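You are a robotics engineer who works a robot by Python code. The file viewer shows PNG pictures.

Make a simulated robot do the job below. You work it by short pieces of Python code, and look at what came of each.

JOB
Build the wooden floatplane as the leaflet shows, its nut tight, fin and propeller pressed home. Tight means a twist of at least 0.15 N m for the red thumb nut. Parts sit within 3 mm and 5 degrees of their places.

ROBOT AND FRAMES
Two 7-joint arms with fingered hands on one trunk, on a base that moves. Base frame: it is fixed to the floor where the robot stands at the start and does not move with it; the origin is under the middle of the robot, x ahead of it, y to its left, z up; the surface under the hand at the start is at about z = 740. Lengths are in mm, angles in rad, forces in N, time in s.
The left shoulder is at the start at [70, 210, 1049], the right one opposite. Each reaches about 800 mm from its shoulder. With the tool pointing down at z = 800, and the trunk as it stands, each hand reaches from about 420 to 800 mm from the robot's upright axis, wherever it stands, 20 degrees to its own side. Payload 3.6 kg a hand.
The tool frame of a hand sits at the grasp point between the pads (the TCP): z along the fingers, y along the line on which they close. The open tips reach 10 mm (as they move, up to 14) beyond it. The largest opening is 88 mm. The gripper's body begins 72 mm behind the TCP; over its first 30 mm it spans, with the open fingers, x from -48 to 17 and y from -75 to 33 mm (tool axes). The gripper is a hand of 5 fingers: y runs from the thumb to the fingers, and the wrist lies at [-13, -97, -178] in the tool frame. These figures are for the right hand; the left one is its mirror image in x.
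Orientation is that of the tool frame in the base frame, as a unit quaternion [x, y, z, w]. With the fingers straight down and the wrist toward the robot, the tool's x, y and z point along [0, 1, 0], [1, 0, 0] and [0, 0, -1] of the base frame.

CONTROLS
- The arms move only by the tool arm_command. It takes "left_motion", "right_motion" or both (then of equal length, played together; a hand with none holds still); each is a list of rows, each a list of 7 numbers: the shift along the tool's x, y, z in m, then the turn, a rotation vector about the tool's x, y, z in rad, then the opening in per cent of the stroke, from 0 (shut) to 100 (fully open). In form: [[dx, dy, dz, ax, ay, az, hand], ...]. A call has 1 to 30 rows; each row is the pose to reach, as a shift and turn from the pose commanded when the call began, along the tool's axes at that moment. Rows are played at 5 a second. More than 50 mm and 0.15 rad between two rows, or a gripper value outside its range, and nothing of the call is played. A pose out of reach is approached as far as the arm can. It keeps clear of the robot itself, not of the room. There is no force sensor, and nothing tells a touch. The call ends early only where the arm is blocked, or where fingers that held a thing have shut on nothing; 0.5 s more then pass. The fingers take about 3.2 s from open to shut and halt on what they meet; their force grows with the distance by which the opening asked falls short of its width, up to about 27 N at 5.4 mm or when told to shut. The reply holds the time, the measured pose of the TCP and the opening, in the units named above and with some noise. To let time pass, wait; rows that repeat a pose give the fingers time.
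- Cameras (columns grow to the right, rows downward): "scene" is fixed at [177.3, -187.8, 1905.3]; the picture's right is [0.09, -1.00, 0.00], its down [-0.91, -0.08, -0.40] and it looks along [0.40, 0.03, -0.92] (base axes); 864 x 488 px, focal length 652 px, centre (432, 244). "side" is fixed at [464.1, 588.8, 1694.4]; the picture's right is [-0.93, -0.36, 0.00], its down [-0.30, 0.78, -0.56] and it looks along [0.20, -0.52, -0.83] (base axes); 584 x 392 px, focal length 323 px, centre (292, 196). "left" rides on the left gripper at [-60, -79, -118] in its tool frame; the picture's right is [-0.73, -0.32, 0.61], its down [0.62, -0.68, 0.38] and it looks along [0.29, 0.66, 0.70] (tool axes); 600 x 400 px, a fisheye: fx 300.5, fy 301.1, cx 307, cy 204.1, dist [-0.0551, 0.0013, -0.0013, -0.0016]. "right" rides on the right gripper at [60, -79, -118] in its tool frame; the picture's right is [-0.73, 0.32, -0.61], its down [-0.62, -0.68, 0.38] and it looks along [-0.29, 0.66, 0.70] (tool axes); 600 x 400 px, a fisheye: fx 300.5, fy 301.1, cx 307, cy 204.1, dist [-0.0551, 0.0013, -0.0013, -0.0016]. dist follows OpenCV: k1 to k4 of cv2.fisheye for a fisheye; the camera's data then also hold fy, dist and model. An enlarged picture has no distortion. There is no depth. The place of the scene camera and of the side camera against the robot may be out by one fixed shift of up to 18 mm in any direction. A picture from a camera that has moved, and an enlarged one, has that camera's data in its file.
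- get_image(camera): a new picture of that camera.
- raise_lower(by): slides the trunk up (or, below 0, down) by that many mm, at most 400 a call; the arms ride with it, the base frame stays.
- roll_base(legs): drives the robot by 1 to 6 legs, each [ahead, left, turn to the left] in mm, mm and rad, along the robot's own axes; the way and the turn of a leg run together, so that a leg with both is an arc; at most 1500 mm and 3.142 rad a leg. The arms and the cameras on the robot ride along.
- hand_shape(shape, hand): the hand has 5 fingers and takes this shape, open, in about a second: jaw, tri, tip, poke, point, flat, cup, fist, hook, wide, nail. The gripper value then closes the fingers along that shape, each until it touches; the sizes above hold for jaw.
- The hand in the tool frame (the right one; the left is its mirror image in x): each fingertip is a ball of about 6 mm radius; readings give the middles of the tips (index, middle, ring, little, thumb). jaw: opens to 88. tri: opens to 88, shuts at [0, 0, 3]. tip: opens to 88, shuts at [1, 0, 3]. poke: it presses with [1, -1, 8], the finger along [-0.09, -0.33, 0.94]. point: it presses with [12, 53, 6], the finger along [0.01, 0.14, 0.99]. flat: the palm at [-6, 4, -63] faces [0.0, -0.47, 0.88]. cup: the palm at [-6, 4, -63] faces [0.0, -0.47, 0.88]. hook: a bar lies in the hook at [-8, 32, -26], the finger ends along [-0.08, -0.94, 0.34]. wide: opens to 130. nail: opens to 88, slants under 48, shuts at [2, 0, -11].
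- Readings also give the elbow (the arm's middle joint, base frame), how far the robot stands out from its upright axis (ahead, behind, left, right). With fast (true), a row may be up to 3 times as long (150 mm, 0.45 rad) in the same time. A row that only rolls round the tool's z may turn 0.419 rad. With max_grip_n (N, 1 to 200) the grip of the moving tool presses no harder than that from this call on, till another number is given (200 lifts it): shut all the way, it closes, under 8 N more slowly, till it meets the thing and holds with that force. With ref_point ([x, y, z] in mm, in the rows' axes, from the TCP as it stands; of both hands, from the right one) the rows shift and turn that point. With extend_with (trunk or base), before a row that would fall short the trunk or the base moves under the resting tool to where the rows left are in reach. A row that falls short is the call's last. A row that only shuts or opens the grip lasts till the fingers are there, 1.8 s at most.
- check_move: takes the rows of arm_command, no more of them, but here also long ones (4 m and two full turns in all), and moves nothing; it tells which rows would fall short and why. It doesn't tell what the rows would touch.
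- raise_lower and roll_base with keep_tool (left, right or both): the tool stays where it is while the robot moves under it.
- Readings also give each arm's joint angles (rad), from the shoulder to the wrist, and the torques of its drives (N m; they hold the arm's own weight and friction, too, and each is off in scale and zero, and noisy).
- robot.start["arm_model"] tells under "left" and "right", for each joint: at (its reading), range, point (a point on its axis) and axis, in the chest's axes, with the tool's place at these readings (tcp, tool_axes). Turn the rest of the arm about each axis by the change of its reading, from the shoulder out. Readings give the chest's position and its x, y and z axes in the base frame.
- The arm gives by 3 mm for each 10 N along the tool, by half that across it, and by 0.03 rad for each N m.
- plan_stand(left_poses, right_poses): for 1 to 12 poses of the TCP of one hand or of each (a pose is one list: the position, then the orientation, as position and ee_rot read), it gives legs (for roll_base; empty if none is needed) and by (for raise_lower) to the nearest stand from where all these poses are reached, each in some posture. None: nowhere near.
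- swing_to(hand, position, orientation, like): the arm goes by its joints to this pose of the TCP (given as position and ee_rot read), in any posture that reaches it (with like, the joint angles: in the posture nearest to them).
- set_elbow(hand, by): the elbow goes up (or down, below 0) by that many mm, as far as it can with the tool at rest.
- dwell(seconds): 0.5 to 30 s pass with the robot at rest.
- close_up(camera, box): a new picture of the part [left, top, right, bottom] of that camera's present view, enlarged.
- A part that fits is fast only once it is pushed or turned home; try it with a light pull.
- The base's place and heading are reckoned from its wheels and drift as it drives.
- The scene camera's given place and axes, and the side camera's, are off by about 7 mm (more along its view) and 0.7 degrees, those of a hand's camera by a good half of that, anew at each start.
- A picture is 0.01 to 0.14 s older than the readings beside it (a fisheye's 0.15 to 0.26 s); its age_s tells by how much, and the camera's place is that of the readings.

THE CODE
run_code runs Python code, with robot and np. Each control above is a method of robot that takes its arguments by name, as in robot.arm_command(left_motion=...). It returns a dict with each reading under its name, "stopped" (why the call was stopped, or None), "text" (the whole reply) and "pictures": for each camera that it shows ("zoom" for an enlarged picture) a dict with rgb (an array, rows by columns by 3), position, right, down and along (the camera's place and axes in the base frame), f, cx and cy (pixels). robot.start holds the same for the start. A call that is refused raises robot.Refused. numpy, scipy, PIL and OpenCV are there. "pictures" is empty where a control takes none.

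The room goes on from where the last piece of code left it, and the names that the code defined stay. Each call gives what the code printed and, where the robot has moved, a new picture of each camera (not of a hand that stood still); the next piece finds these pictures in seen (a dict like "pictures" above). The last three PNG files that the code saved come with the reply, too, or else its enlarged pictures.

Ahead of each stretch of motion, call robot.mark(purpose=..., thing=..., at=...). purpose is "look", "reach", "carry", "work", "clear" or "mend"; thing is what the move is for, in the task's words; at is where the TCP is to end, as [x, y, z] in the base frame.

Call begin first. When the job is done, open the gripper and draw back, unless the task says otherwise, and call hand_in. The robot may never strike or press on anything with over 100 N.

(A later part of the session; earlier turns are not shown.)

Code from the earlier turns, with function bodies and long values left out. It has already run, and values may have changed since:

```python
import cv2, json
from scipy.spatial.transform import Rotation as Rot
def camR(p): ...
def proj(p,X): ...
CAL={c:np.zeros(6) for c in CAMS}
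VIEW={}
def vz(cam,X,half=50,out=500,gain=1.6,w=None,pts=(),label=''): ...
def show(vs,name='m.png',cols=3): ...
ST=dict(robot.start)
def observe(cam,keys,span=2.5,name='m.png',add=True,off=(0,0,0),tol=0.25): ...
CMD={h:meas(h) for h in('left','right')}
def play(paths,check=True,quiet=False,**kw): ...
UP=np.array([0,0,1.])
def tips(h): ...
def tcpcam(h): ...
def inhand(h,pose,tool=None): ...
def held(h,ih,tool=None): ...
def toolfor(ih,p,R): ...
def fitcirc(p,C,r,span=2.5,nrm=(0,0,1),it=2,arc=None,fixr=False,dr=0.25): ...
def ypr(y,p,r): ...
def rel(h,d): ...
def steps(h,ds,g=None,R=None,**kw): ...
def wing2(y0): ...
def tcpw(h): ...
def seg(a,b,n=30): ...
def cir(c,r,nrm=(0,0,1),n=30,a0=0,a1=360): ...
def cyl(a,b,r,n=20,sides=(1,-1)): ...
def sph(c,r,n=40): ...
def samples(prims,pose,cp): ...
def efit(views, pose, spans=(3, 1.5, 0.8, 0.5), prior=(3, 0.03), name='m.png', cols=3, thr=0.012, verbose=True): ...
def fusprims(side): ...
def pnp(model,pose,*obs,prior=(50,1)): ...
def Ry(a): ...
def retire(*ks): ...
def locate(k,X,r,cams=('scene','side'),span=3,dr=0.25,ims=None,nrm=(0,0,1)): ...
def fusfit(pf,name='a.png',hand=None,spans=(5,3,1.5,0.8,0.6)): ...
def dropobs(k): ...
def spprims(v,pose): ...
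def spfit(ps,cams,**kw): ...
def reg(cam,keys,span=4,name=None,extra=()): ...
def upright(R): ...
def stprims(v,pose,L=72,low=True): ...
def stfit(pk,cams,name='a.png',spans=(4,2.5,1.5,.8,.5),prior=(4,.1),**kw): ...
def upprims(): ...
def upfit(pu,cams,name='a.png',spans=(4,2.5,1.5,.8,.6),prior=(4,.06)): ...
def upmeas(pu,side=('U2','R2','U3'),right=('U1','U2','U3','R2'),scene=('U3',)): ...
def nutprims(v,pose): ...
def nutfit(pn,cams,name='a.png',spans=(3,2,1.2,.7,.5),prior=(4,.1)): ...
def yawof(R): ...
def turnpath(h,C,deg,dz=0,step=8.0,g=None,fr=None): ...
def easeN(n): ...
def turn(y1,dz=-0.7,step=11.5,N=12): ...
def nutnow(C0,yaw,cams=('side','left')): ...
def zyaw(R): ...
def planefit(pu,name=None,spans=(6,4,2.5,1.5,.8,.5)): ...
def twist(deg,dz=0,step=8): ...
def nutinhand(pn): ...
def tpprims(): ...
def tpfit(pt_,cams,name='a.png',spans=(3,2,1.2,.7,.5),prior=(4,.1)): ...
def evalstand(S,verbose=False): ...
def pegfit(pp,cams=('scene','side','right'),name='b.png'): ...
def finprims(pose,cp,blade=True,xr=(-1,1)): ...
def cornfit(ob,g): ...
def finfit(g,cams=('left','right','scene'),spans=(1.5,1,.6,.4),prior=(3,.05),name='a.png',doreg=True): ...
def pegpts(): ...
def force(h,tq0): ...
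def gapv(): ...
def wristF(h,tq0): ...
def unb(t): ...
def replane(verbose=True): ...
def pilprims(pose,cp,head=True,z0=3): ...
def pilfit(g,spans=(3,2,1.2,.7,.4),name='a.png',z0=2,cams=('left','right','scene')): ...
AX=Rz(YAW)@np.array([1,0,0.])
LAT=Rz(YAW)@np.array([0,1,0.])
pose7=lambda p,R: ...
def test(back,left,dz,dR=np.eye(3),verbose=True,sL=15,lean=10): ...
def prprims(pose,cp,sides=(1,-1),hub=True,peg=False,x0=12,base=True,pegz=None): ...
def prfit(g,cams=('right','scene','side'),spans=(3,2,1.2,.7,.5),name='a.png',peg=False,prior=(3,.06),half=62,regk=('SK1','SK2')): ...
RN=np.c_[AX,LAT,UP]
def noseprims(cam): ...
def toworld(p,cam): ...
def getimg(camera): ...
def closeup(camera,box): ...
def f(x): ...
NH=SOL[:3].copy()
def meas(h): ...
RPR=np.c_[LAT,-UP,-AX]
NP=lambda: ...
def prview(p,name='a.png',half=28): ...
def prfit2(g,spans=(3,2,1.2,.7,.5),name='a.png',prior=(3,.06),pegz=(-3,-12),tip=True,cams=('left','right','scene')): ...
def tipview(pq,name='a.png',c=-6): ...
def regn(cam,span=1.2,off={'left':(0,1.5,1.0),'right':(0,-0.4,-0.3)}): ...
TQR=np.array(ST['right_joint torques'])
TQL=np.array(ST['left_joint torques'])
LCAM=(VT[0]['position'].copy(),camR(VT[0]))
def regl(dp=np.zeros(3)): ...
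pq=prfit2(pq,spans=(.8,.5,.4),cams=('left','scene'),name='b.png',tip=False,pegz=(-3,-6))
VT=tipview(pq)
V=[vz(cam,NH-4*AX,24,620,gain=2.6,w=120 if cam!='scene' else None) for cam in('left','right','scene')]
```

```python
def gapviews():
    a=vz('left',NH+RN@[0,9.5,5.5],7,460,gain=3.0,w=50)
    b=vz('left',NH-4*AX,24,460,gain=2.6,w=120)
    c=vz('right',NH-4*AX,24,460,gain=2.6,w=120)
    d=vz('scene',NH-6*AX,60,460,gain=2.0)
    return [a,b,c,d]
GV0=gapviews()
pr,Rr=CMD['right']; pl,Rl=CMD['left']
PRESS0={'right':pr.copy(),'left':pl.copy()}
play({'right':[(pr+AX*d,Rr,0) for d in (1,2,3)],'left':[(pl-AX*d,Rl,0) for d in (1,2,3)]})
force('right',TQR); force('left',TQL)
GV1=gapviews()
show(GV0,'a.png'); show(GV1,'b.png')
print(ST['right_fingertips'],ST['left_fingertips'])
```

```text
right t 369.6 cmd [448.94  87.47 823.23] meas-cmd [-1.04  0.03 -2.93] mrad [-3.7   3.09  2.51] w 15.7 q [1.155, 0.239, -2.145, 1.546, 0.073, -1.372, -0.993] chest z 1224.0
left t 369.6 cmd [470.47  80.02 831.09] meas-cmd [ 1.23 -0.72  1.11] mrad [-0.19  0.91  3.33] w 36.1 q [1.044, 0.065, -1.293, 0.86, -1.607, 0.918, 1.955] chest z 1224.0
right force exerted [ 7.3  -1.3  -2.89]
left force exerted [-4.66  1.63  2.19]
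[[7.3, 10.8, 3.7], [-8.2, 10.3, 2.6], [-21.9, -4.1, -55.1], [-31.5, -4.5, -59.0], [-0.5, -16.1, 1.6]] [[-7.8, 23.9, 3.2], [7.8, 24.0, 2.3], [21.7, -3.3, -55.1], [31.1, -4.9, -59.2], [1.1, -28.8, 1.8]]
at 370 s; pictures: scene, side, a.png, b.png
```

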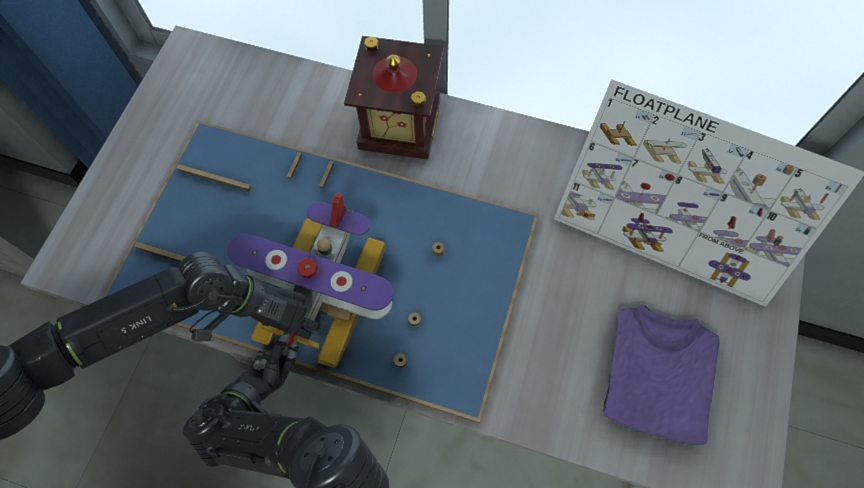

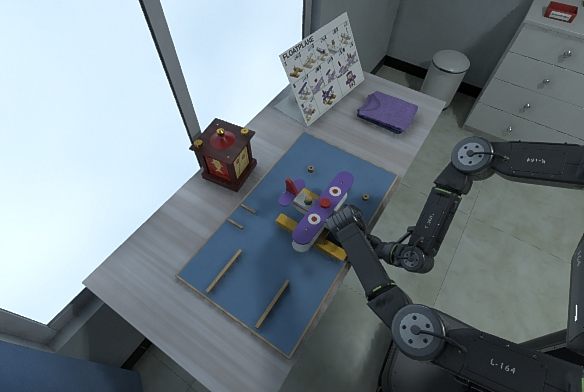

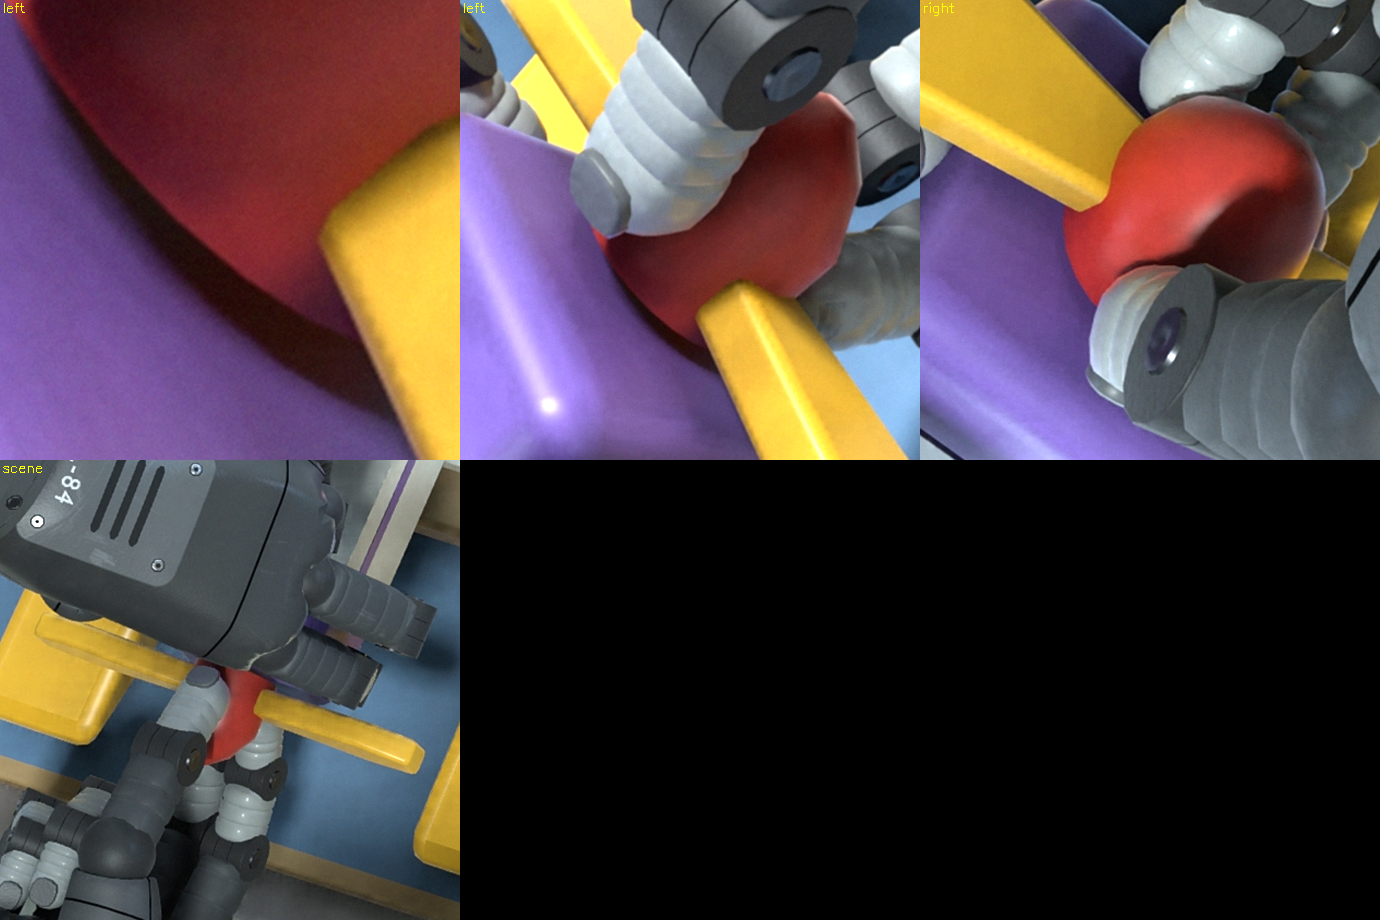

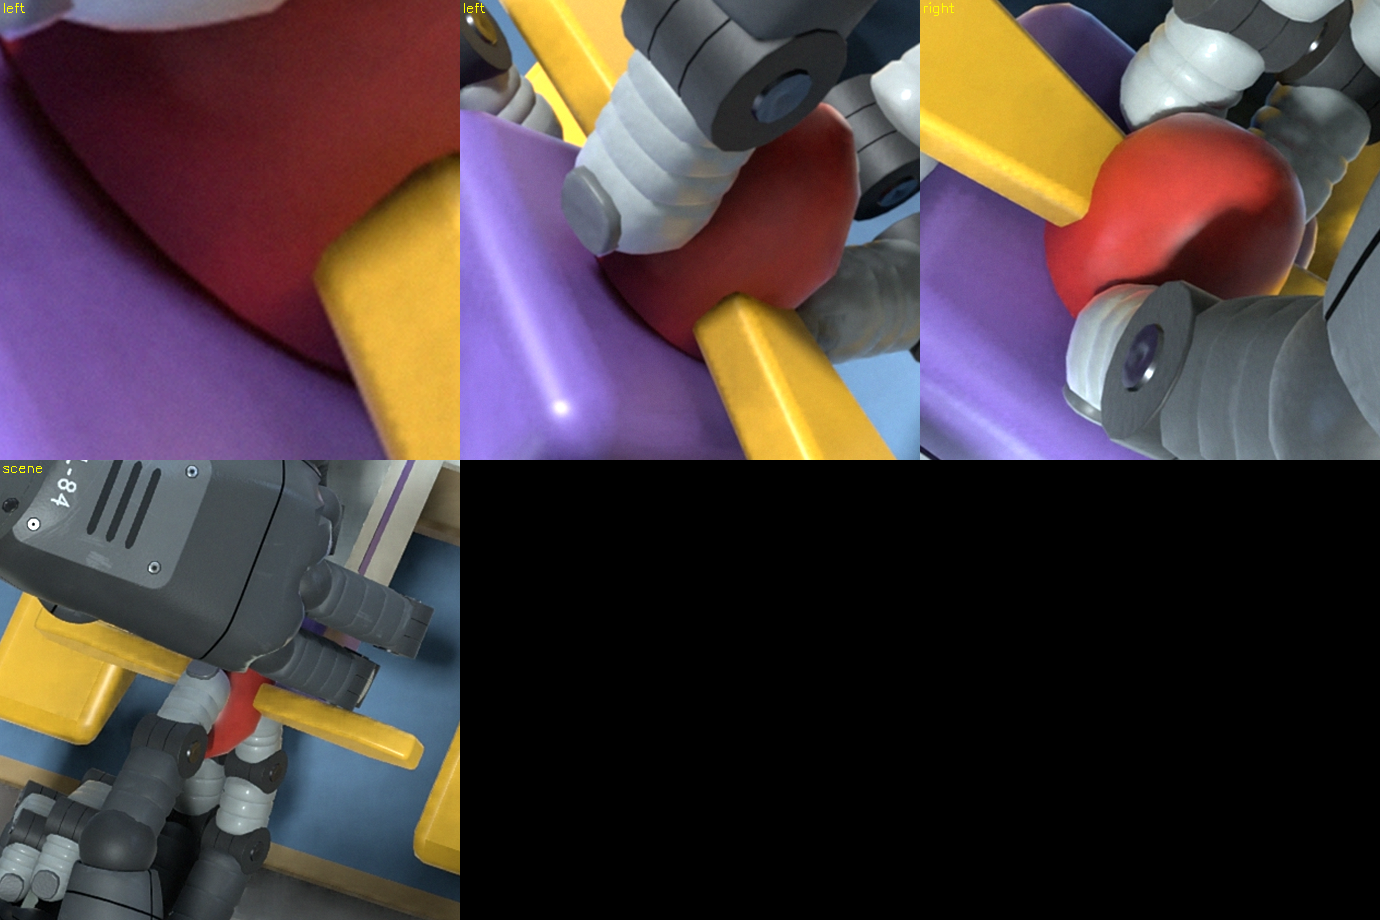

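```python
observe('scene',['R1b','R2b'],add=False,name=None)
regl()
g=(NH+RN@[-0.3,0,0],RPR)
pq=prfit2(g,(2,1.2,.7,.5),cams=('left','scene'),tip=False,pegz=None,name='a.png')
V=[vz('right',NH+RN@[-2,-7,-14],18,620,gain=3.0,w=80),vz('left',NH+RN@[-2,8,-14],18,620,gain=3.5,w=80),vz('side',NH+RN@[-2,0,0],40,620,gain=2.2)]
show(V,'b.png')
print(tcpw('right'))
```

```text
scene R1b [-0.04 -0.02  0.  ] 18.07 0.02 True
scene R2b [ 0.   -0.02  0.  ] 18.07 0.02 True
base [0.9  0.49 0.98] tip [14.89  0.35  0.81] rot err (about AX,LAT,UP) [-0.62  0.72 -0.58]
right unregistered true-cmd [-1.71  1.1  -1.72] [-4.32  4.26  3.09]
(array([447.23,  88.57, 821.5 ]), array([[-0.27,  0.06,  0.96],
       [-0.96, -0.05, -0.26],
       [ 0.04, -1.  ,  0.08]]))
at 370 s; pictures: a.png, b.png
```

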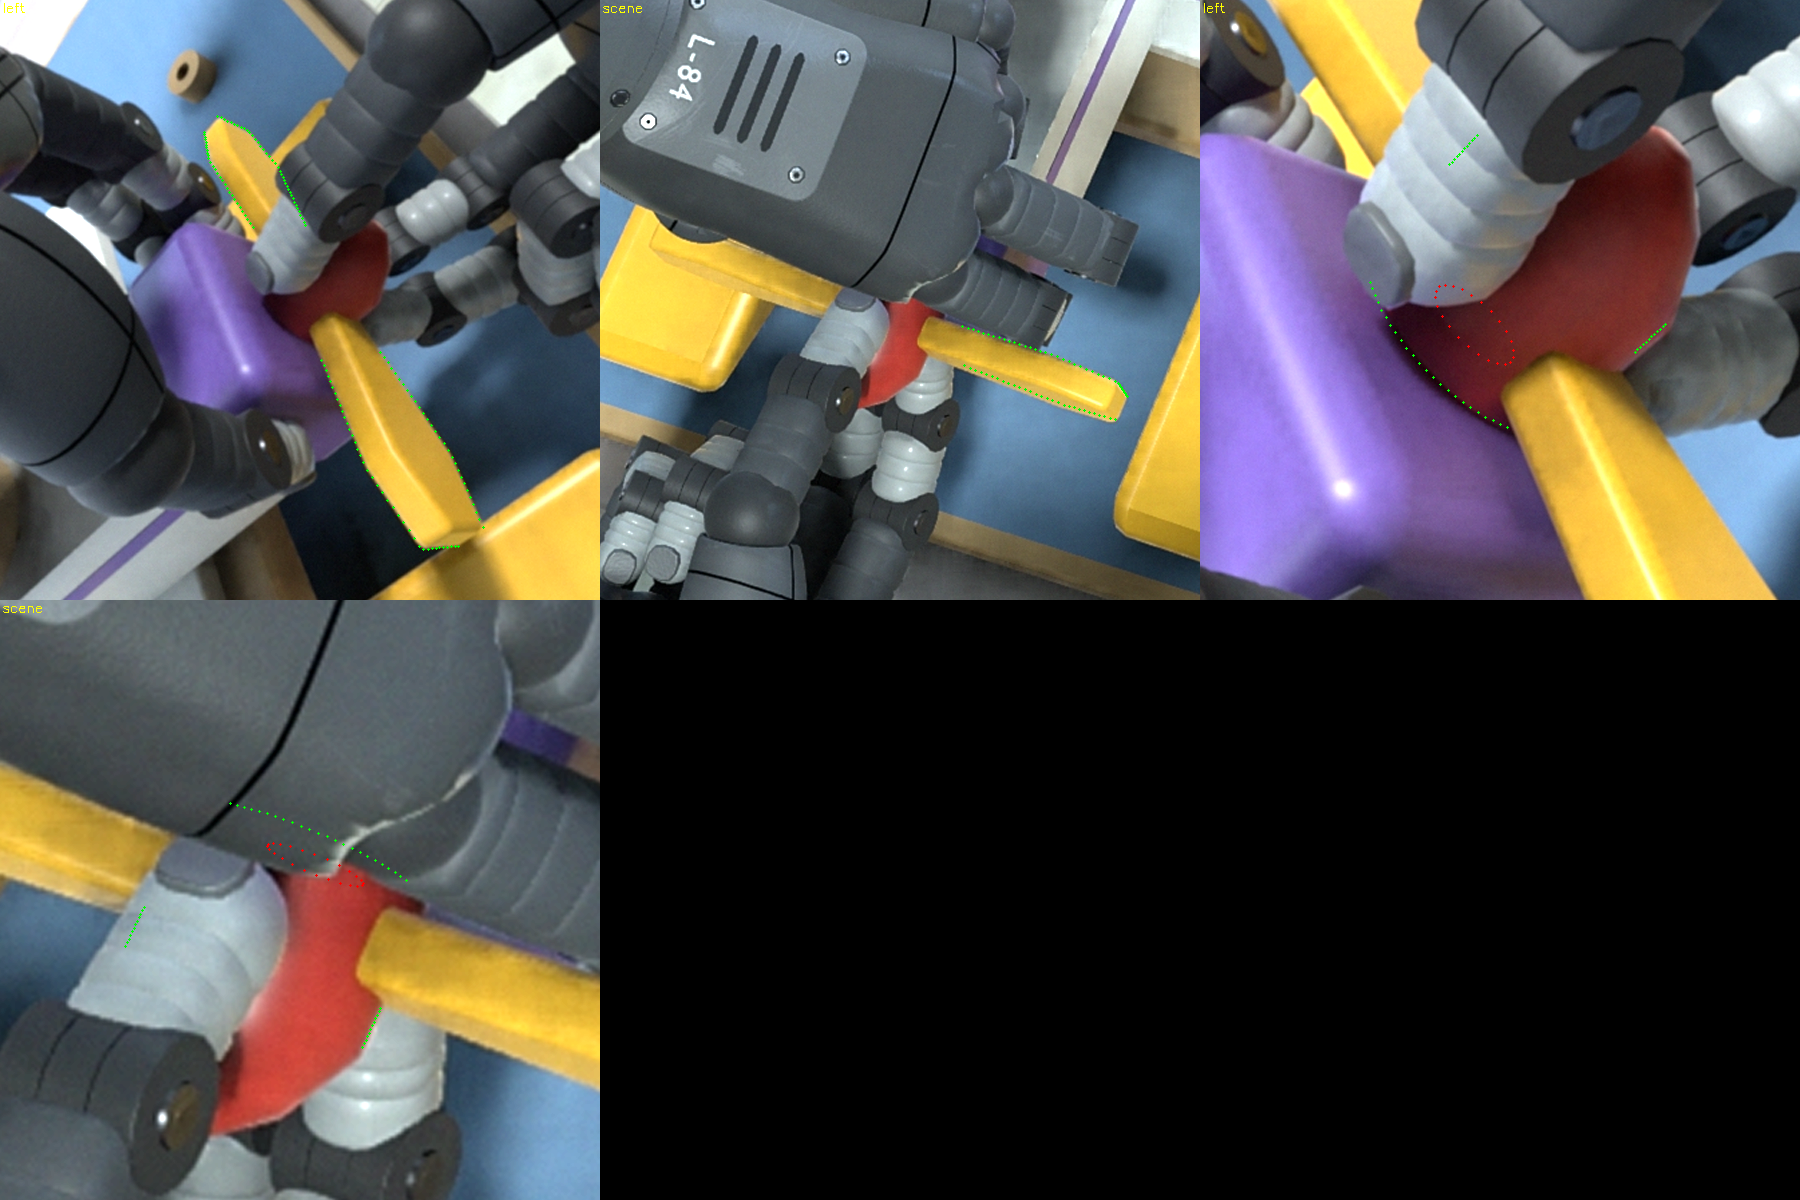

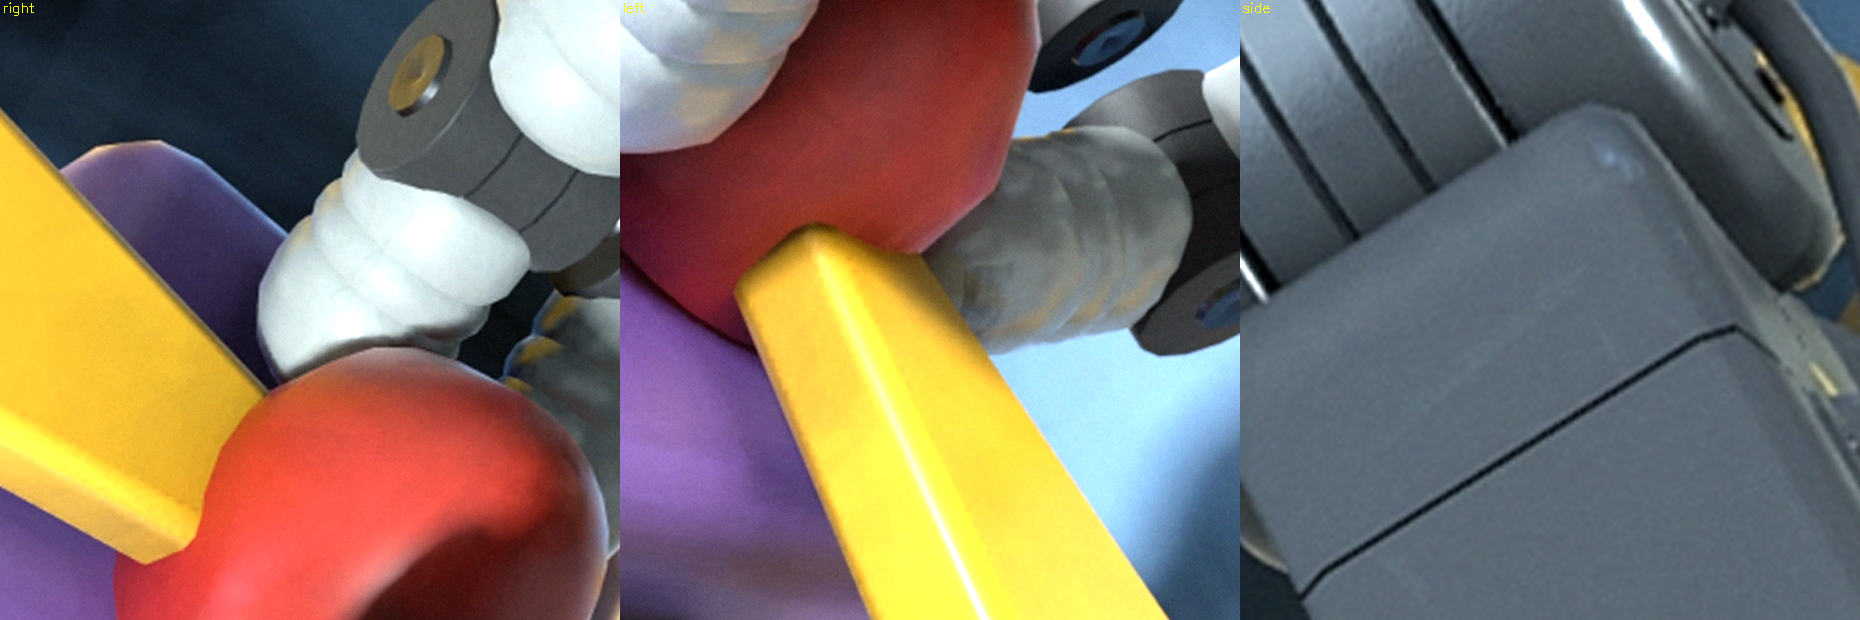

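```python
def scv(): return vz('scene',NH+RN@[-5,-28,0],30,600,gain=1.8)
S1=scv()
pr,Rr=CMD['right']; pl,Rl=CMD['left']
play({'right':[(pr+AX*d+UP*0.55*d,Rr,0) for d in (1.4,2.8,4)],'left':[(pl-AX*d*0.9-UP*0.3*d,Rl,0) for d in (1.4,2.8,4)]})
force('right',TQR); force('left',TQL)
GV2=gapviews(); S2=scv()
show(GV2[:3],'a.png'); show([S1,S2],'b.png')
print(ST['right_fingertips'],ST['left_fingertips'])
observe('scene',['R1b','R2b'],add=False,name=None)
```

```text
right t 370.6 cmd [452.82  86.47 825.43] meas-cmd [-3.62  2.53 -4.33] mrad [-5.22  7.36  4.34] w 16.5 q [1.161, 0.243, -2.142, 1.55, 0.08, -1.365, -0.998] chest z 1224.0
left t 370.6 cmd [466.99  80.92 829.89] meas-cmd [ 2.21 -1.02  2.51] mrad [-2.99 -2.58  7.4 ] w 35.8 q [1.038, 0.079, -1.3, 0.89, -1.618, 0.909, 1.974] chest z 1224.0
right force exerted [12.95 -3.33  2.11]
left force exerted [-9.9   2.19 -1.14]
[[7.0, 10.5, 2.3], [-8.1, 11.1, 2.0], [-21.9, -4.1, -55.1], [-31.5, -4.5, -59.0], [0.4, -16.1, 2.0]] [[-6.8, 23.7, 3.3], [7.8, 24.0, 2.3], [21.7, -3.3, -55.1], [31.1, -4.9, -59.2], [2.1, -28.8, 2.3]]
scene R1b [-0.01 -0.04  0.  ] 18.07 0.02 True
scene R2b [ 0.02 -0.04  0.  ] 18.07 0.02 True
at 371 s; pictures: scene, side, a.png, b.png
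```

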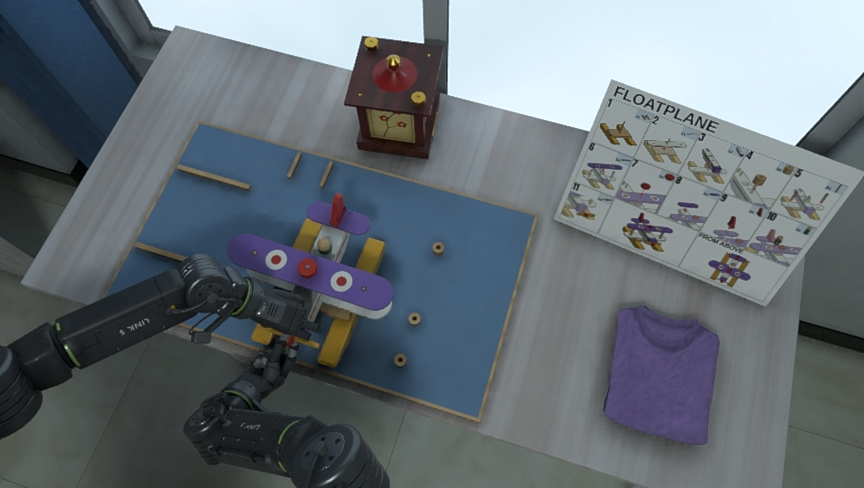

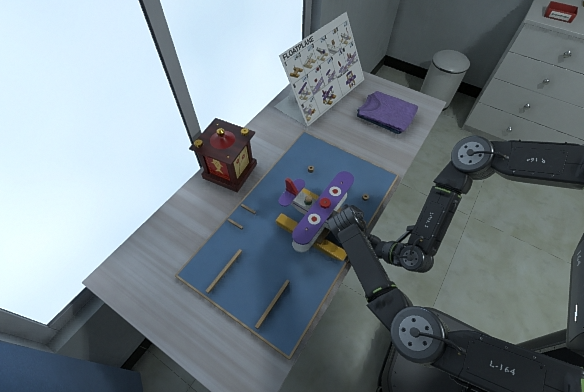

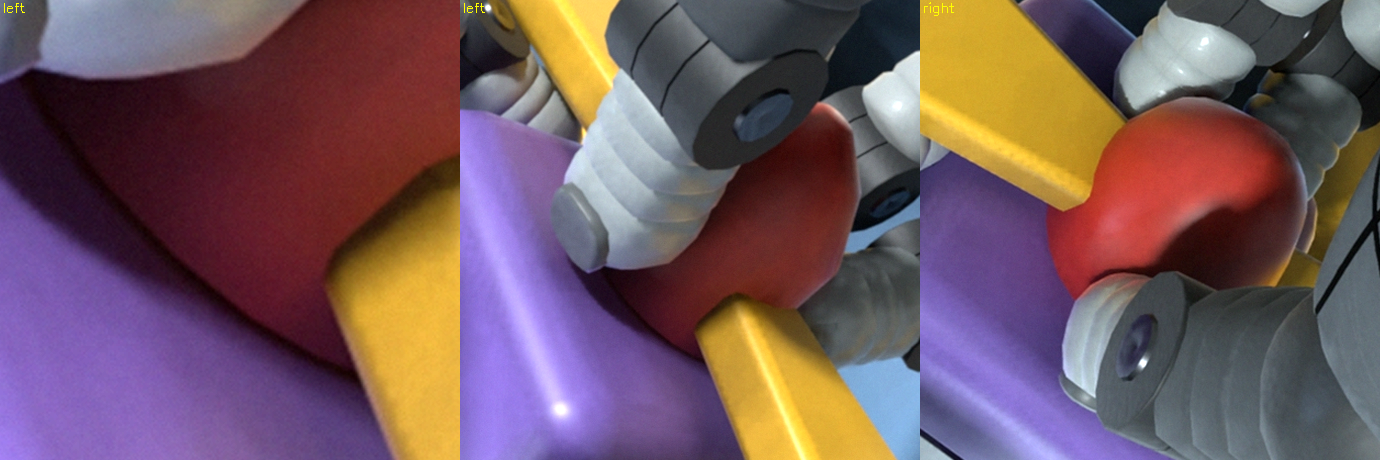

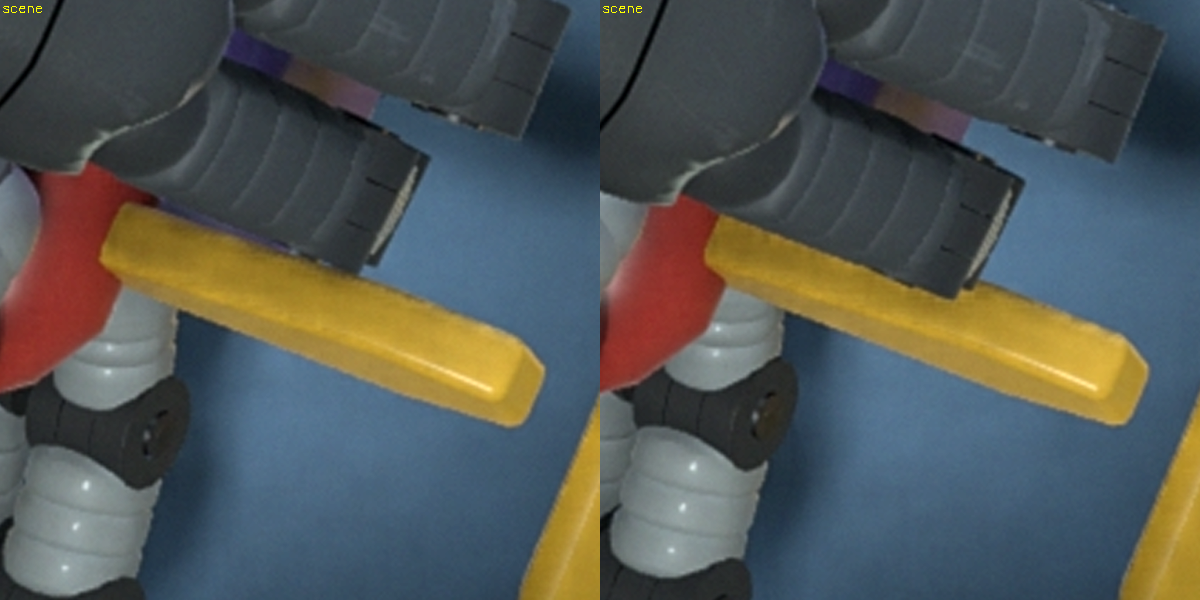

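```python
robot.mark(purpose='work',thing='propeller',at=list(PRESS0['right']-2*AX))
pr,Rr=CMD['right']; pl,Rl=CMD['left']
tr=PRESS0['right']+0.5*AX; tl=PRESS0['left']-1.0*AX
play({'right':[(pr+(tr-pr)*d,Rr,0) for d in (.35,.7,1)],'left':[(pl+(tl-pl)*d,Rl,0) for d in (.35,.7,1)]})
force('right',TQR); force('left',TQL)
GV3=gapviews(); S3=scv()
show(GV3[:3],'a.png'); show([S1,S2,S3],'b.png')
print(ST['right_fingertips'],ST['left_fingertips'])
observe('scene',['R1b','R2b'],add=False,name=None)
def bshift(A,B):
    # shift of the blade's tip between two scene pictures, in mm along AX and LAT
    def f(v):
        a=np.asarray(v['show']).astype(np.float32); return cv2.GaussianBlur(a[...,0]-a[...,2],(0,0),1.5)[315:445,330:565]
    W=np.eye(2,3,dtype=np.float32); _,W=cv2.findTransformECC(f(A),f(B),W,cv2.MOTION_TRANSLATION)
    return W[:,2]/10
import cv2
print(bshift(S1,S2),bshift(S1,S3))
```

```text
right t 372.2 cmd [446.52  88.1  823.23] meas-cmd [ 0.88  0.8  -1.33] mrad [-5.76  3.4   4.42] w 15.0 q [1.155, 0.241, -2.142, 1.55, 0.073, -1.374, -0.997] chest z 1224.0
left t 372.2 cmd [472.41  79.52 831.09] meas-cmd [-0.41 -0.82  1.61] mrad [ 0.5   0.82 -4.58] w 35.0 q [1.045, 0.063, -1.292, 0.857, -1.602, 0.925, 1.944] chest z 1224.0
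right force exerted [-1.9   0.53 -1.59]
left force exerted [2.64 3.43 5.21]
[[7.0, 10.5, 2.3], [-6.7, 11.2, 2.7], [-21.9, -4.1, -55.1], [-31.5, -4.5, -59.0], [0.4, -16.1, 2.0]] [[-8.4, 23.5, 3.9], [6.7, 24.1, 4.2], [21.7, -3.3, -55.1], [31.1, -4.9, -59.2], [0.1, -28.6, 1.6]]
scene R1b [-0.01 -0.04  0.  ] 18.06 0.02 True
scene R2b [ 0.01 -0.03  0.  ] 18.07 0.02 True
[ 0.43 -0.1 ] [ 1.03 -0.11]
at 372 s; pictures: scene, side, a.png, b.png
```

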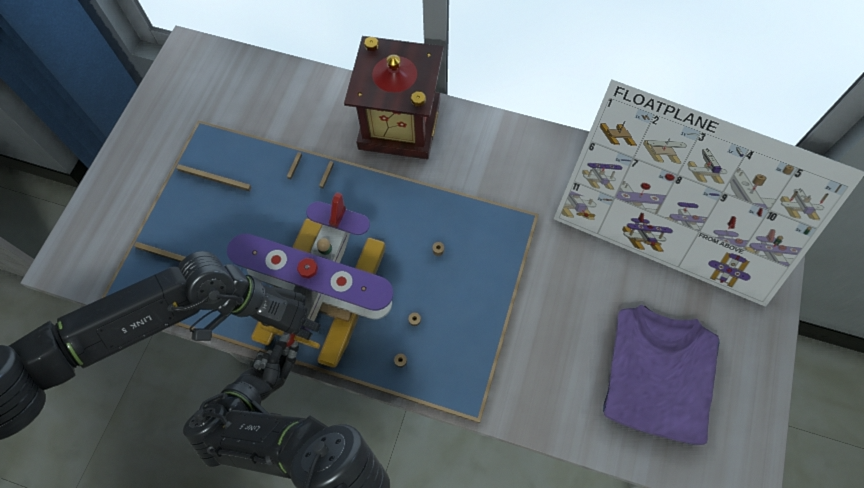

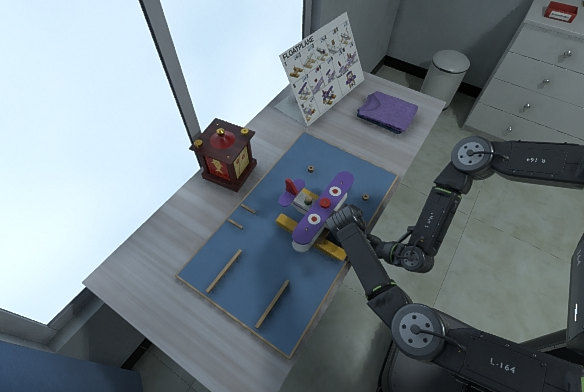

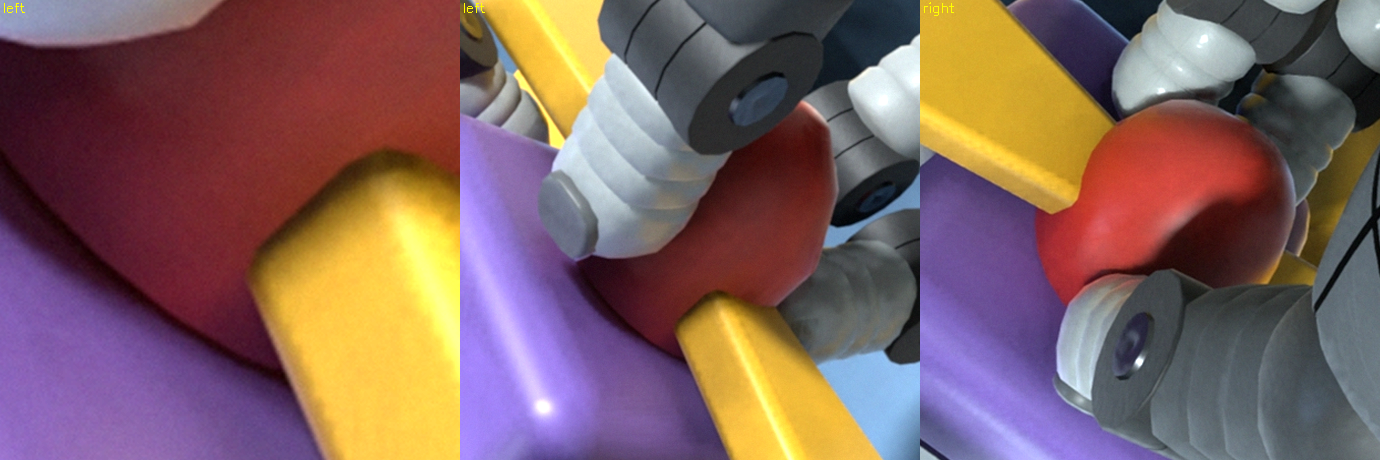

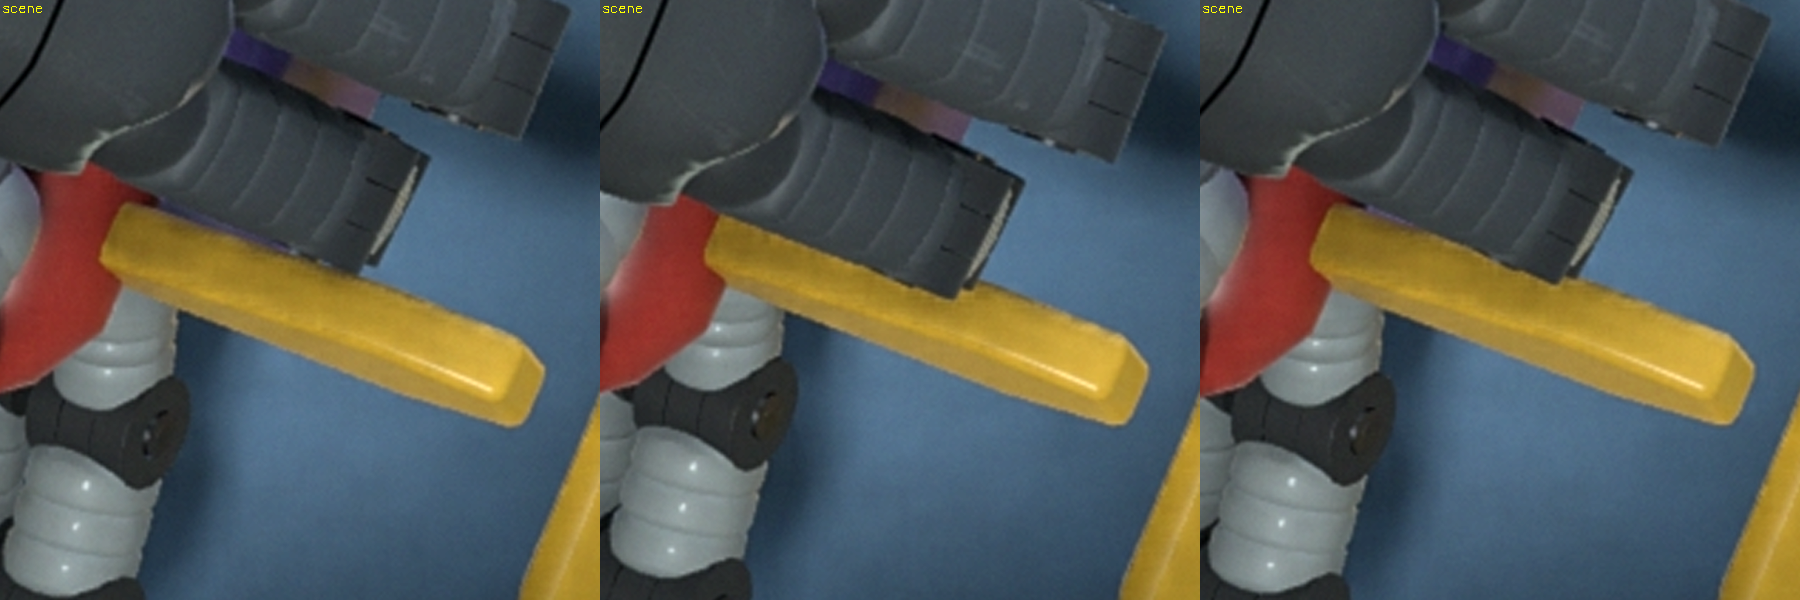

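```python
steps('right',[RN@[-0.8,0.3,0.1],RN@[-1.6,0.5,0.1]])
force('right',TQR); force('left',TQL)
GV4=gapviews(); S4=scv()
show(GV4[:3],'a.png'); show([S2,S3,S4],'b.png')
print(ST['right_fingertips'],ST['left_fingertips'])
observe('scene',['R1b','R2b'],add=False,name=None)
print(bshift(S1,S3),bshift(S1,S4))
```

```text
right t 372.8 cmd [445.1   88.98 823.33] meas-cmd [ 1.3  -1.08 -0.73] mrad [-4.69  4.24  5.29] w 14.7 q [1.157, 0.243, -2.142, 1.555, 0.073, -1.379, -0.997] chest z 1224.0
right force exerted [-6.23  2.36  0.7 ]
left force exerted [3.34 2.37 2.64]
[[6.9, 12.4, 3.5], [-6.7, 11.2, 2.7], [-21.9, -4.1, -55.1], [-31.5, -4.5, -59.0], [0.4, -16.1, 2.0]] [[-8.4, 23.5, 3.9], [6.7, 24.1, 4.2], [21.7, -3.3, -55.1], [31.1, -4.9, -59.2], [0.1, -28.6, 1.6]]
scene R1b [-0.01 -0.03  0.  ] 18.06 0.02 True
scene R2b [ 0.02 -0.03  0.  ] 18.06 0.02 True
[ 1.03 -0.11] [ 1.   -0.12]
at 373 s; pictures: scene, side, a.png, b.png
```

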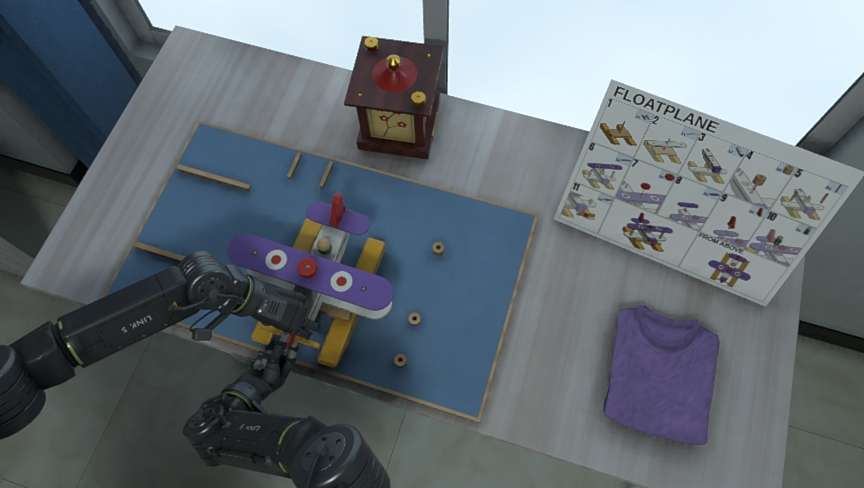

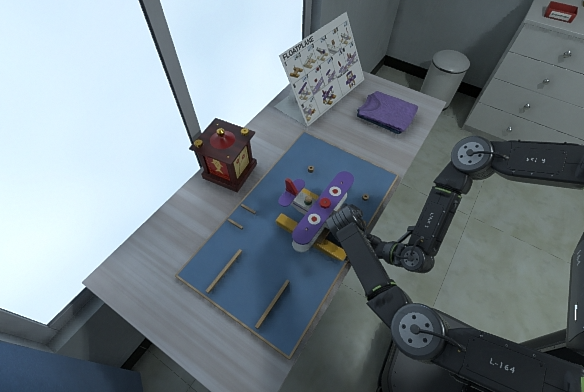

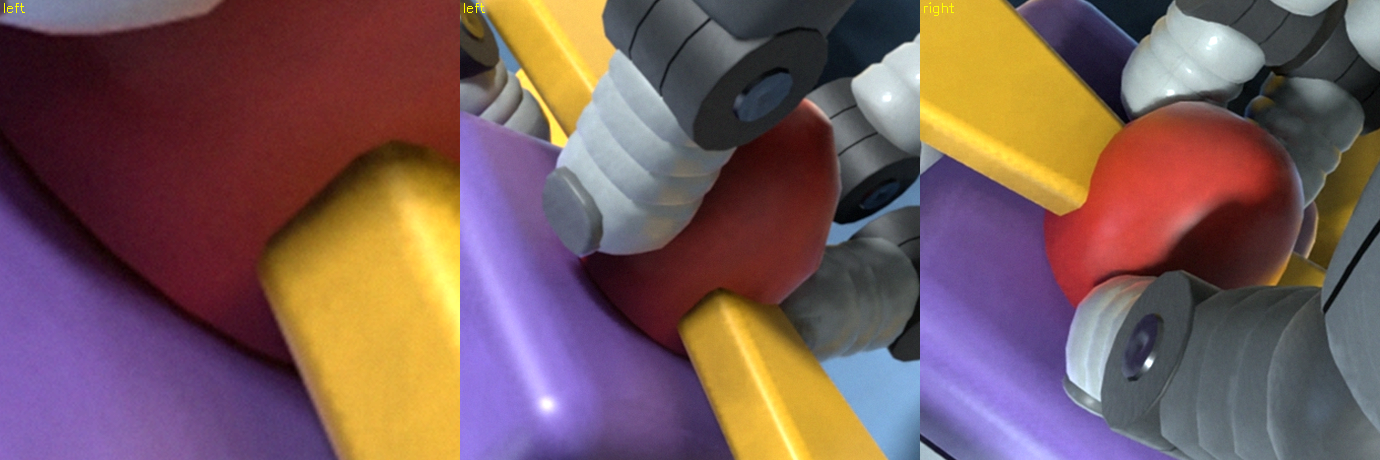

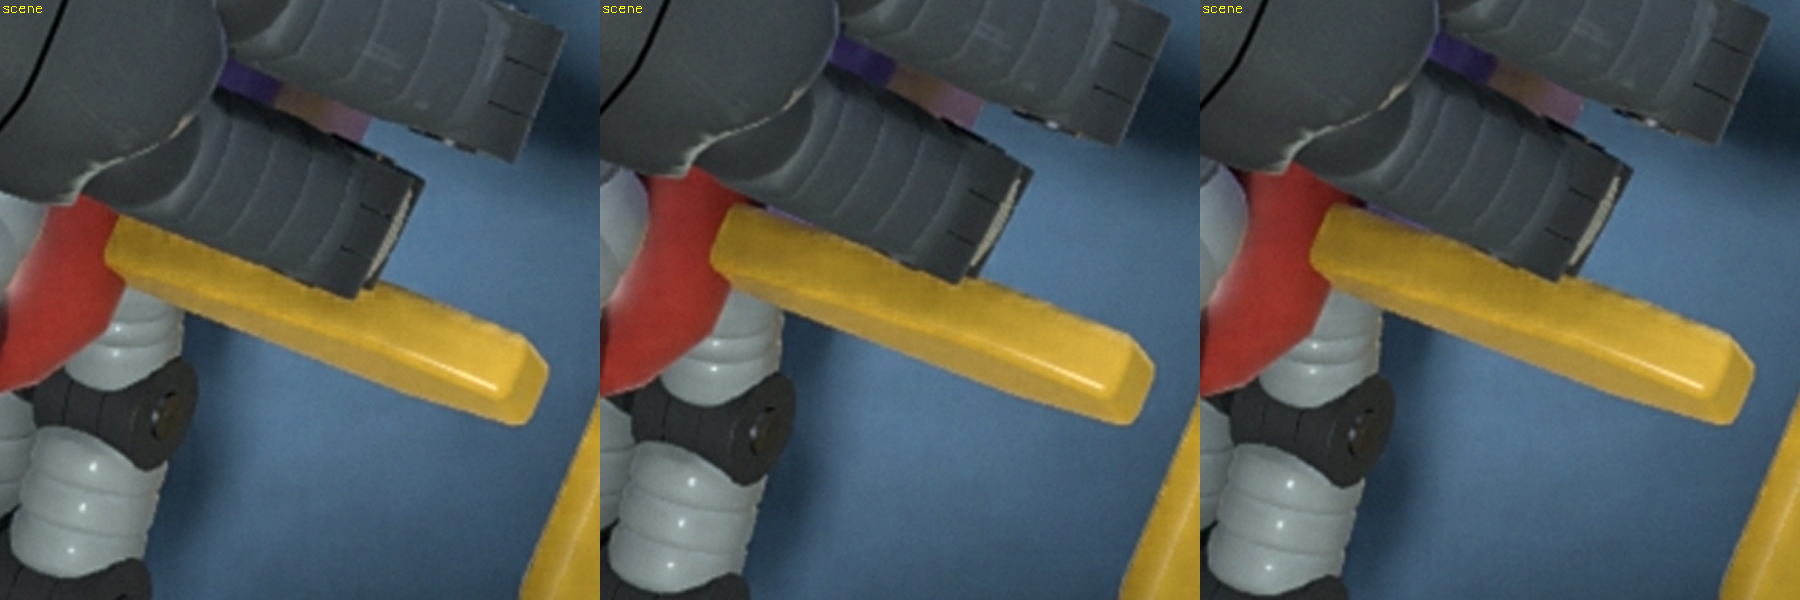

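```python
def sh(A,B,box,mode):
    def f(v):
        a=np.asarray(v['show']).astype(np.float32); a=a[...,0]-a[...,2] if mode else a.mean(2); return cv2.GaussianBlur(a,(0,0),0.8)[box[1]:box[3],box[0]:box[2]].copy()
    W=np.eye(2,3,dtype=np.float32); _,W=cv2.findTransformECC(f(A),f(B),W,cv2.MOTION_TRANSLATION); return W[:,2]
v=GV0[3]; sc=460/120
a0=(proj(v,NH+AX)-proj(v,NH)); l0=(proj(v,NH+LAT)-proj(v,NH)); u0=(proj(v,NH+UP)-proj(v,NH)); print(a0,l0,u0, np.asarray(v['show']).shape, v['rgb'].shape)
k=460/v['rgb'].shape[1]
M=np.linalg.inv(np.c_[a0,l0]*k)
for i,G in enumerate((GV1,GV2,GV3,GV4)):
    print(i+1,'hand',M@sh(GV0[3],G[3],(0,370,90,455),0),'thumb joint',M@sh(GV0[3],G[3],(135,262,210,330),0),'index joint',M@sh(GV0[3],G[3],(218,290,282,380),0),'blade',M@sh(GV0[3],G[3],(330,262,432,320),1))
show([G[3] for G in (GV0,GV1,GV2,GV3,GV4)],'a.png')
```

```text
[ 1.57 -3.51] [-3.49 -1.22] [-0.8  -1.04] (460, 460, 3) (460, 460, 3)
1 hand [2.   0.43] thumb joint [2.01 0.72] index joint [1.81 0.71] blade [1.09 0.72]
2 hand [4.16 0.49] thumb joint [4.07 0.68] index joint [3.86 0.78] blade [1.32 0.35]
3 hand [ 2.52 -0.16] thumb joint [ 2.52 -0.  ] index joint [2.35 0.26] blade [ 1.51 -0.23]
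4 hand [ 2.29 -0.  ] thumb joint [2.3  0.05] index joint [2.12 0.32] blade [ 1.51 -0.2 ]
at 373 s; pictures: a.png
```

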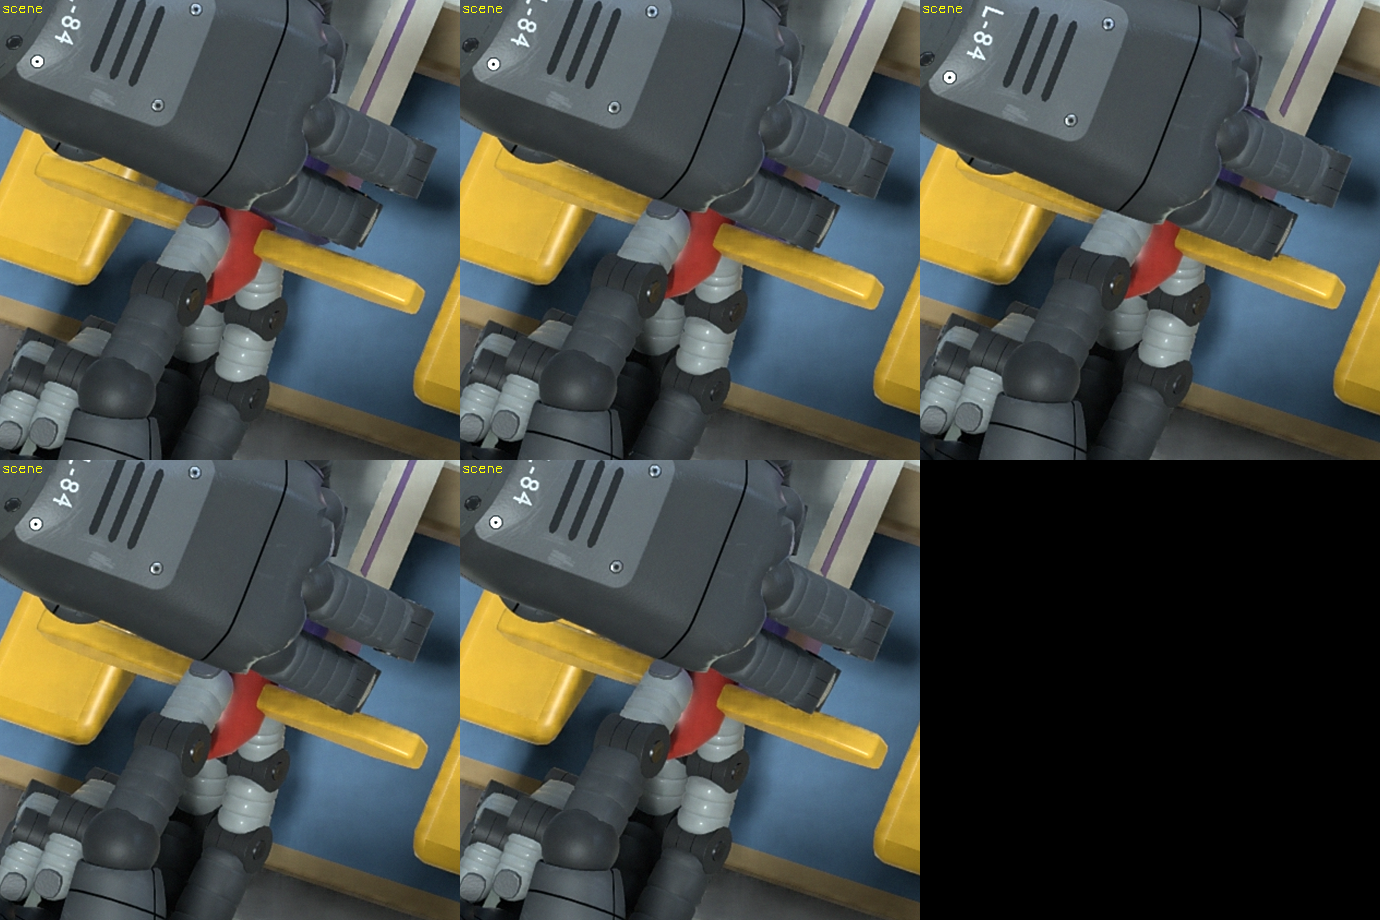

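```python
steps('right',[RN@[-1.0,0,0]])
force('right',TQR); force('left',TQL)
GV5=gapviews(); S5=scv()
show(GV5[:3],'a.png')
def cmpv(G): print('hand',M@sh(GV0[3],G[3],(0,370,90,455),0),'thumb joint',M@sh(GV0[3],G[3],(135,262,210,330),0),'index joint',M@sh(GV0[3],G[3],(218,290,282,380),0),'blade',M@sh(GV0[3],G[3],(330,262,432,320),1))
cmpv(GV4); cmpv(GV5)
observe('scene',['R1b','R2b'],add=False,name=None)
print(bshift(S1,S4),bshift(S1,S5))
```

```text
right t 373.2 cmd [444.13  89.23 823.33] meas-cmd [-0.33 -0.03 -1.13] mrad [-3.51  5.11  4.45] w 14.6 q [1.154, 0.241, -2.143, 1.56, 0.072, -1.384, -0.995] chest z 1224.0
right force exerted [-1.63  0.45  0.93]
left force exerted [2.07 2.44 2.76]
hand [ 2.29 -0.  ] thumb joint [2.3  0.05] index joint [2.12 0.32] blade [ 1.51 -0.2 ]
hand [-0.56  0.65] thumb joint [-0.59  0.46] index joint [-0.61  0.81] blade [-2.66  0.05]
scene R1b [ 0.   -0.02  0.  ] 18.06 0.02 True
scene R2b [ 0.03 -0.02  0.  ] 18.06 0.02 True
[ 1.   -0.12] [-0.86  3.71]
at 373 s; pictures: scene, side, a.png
```

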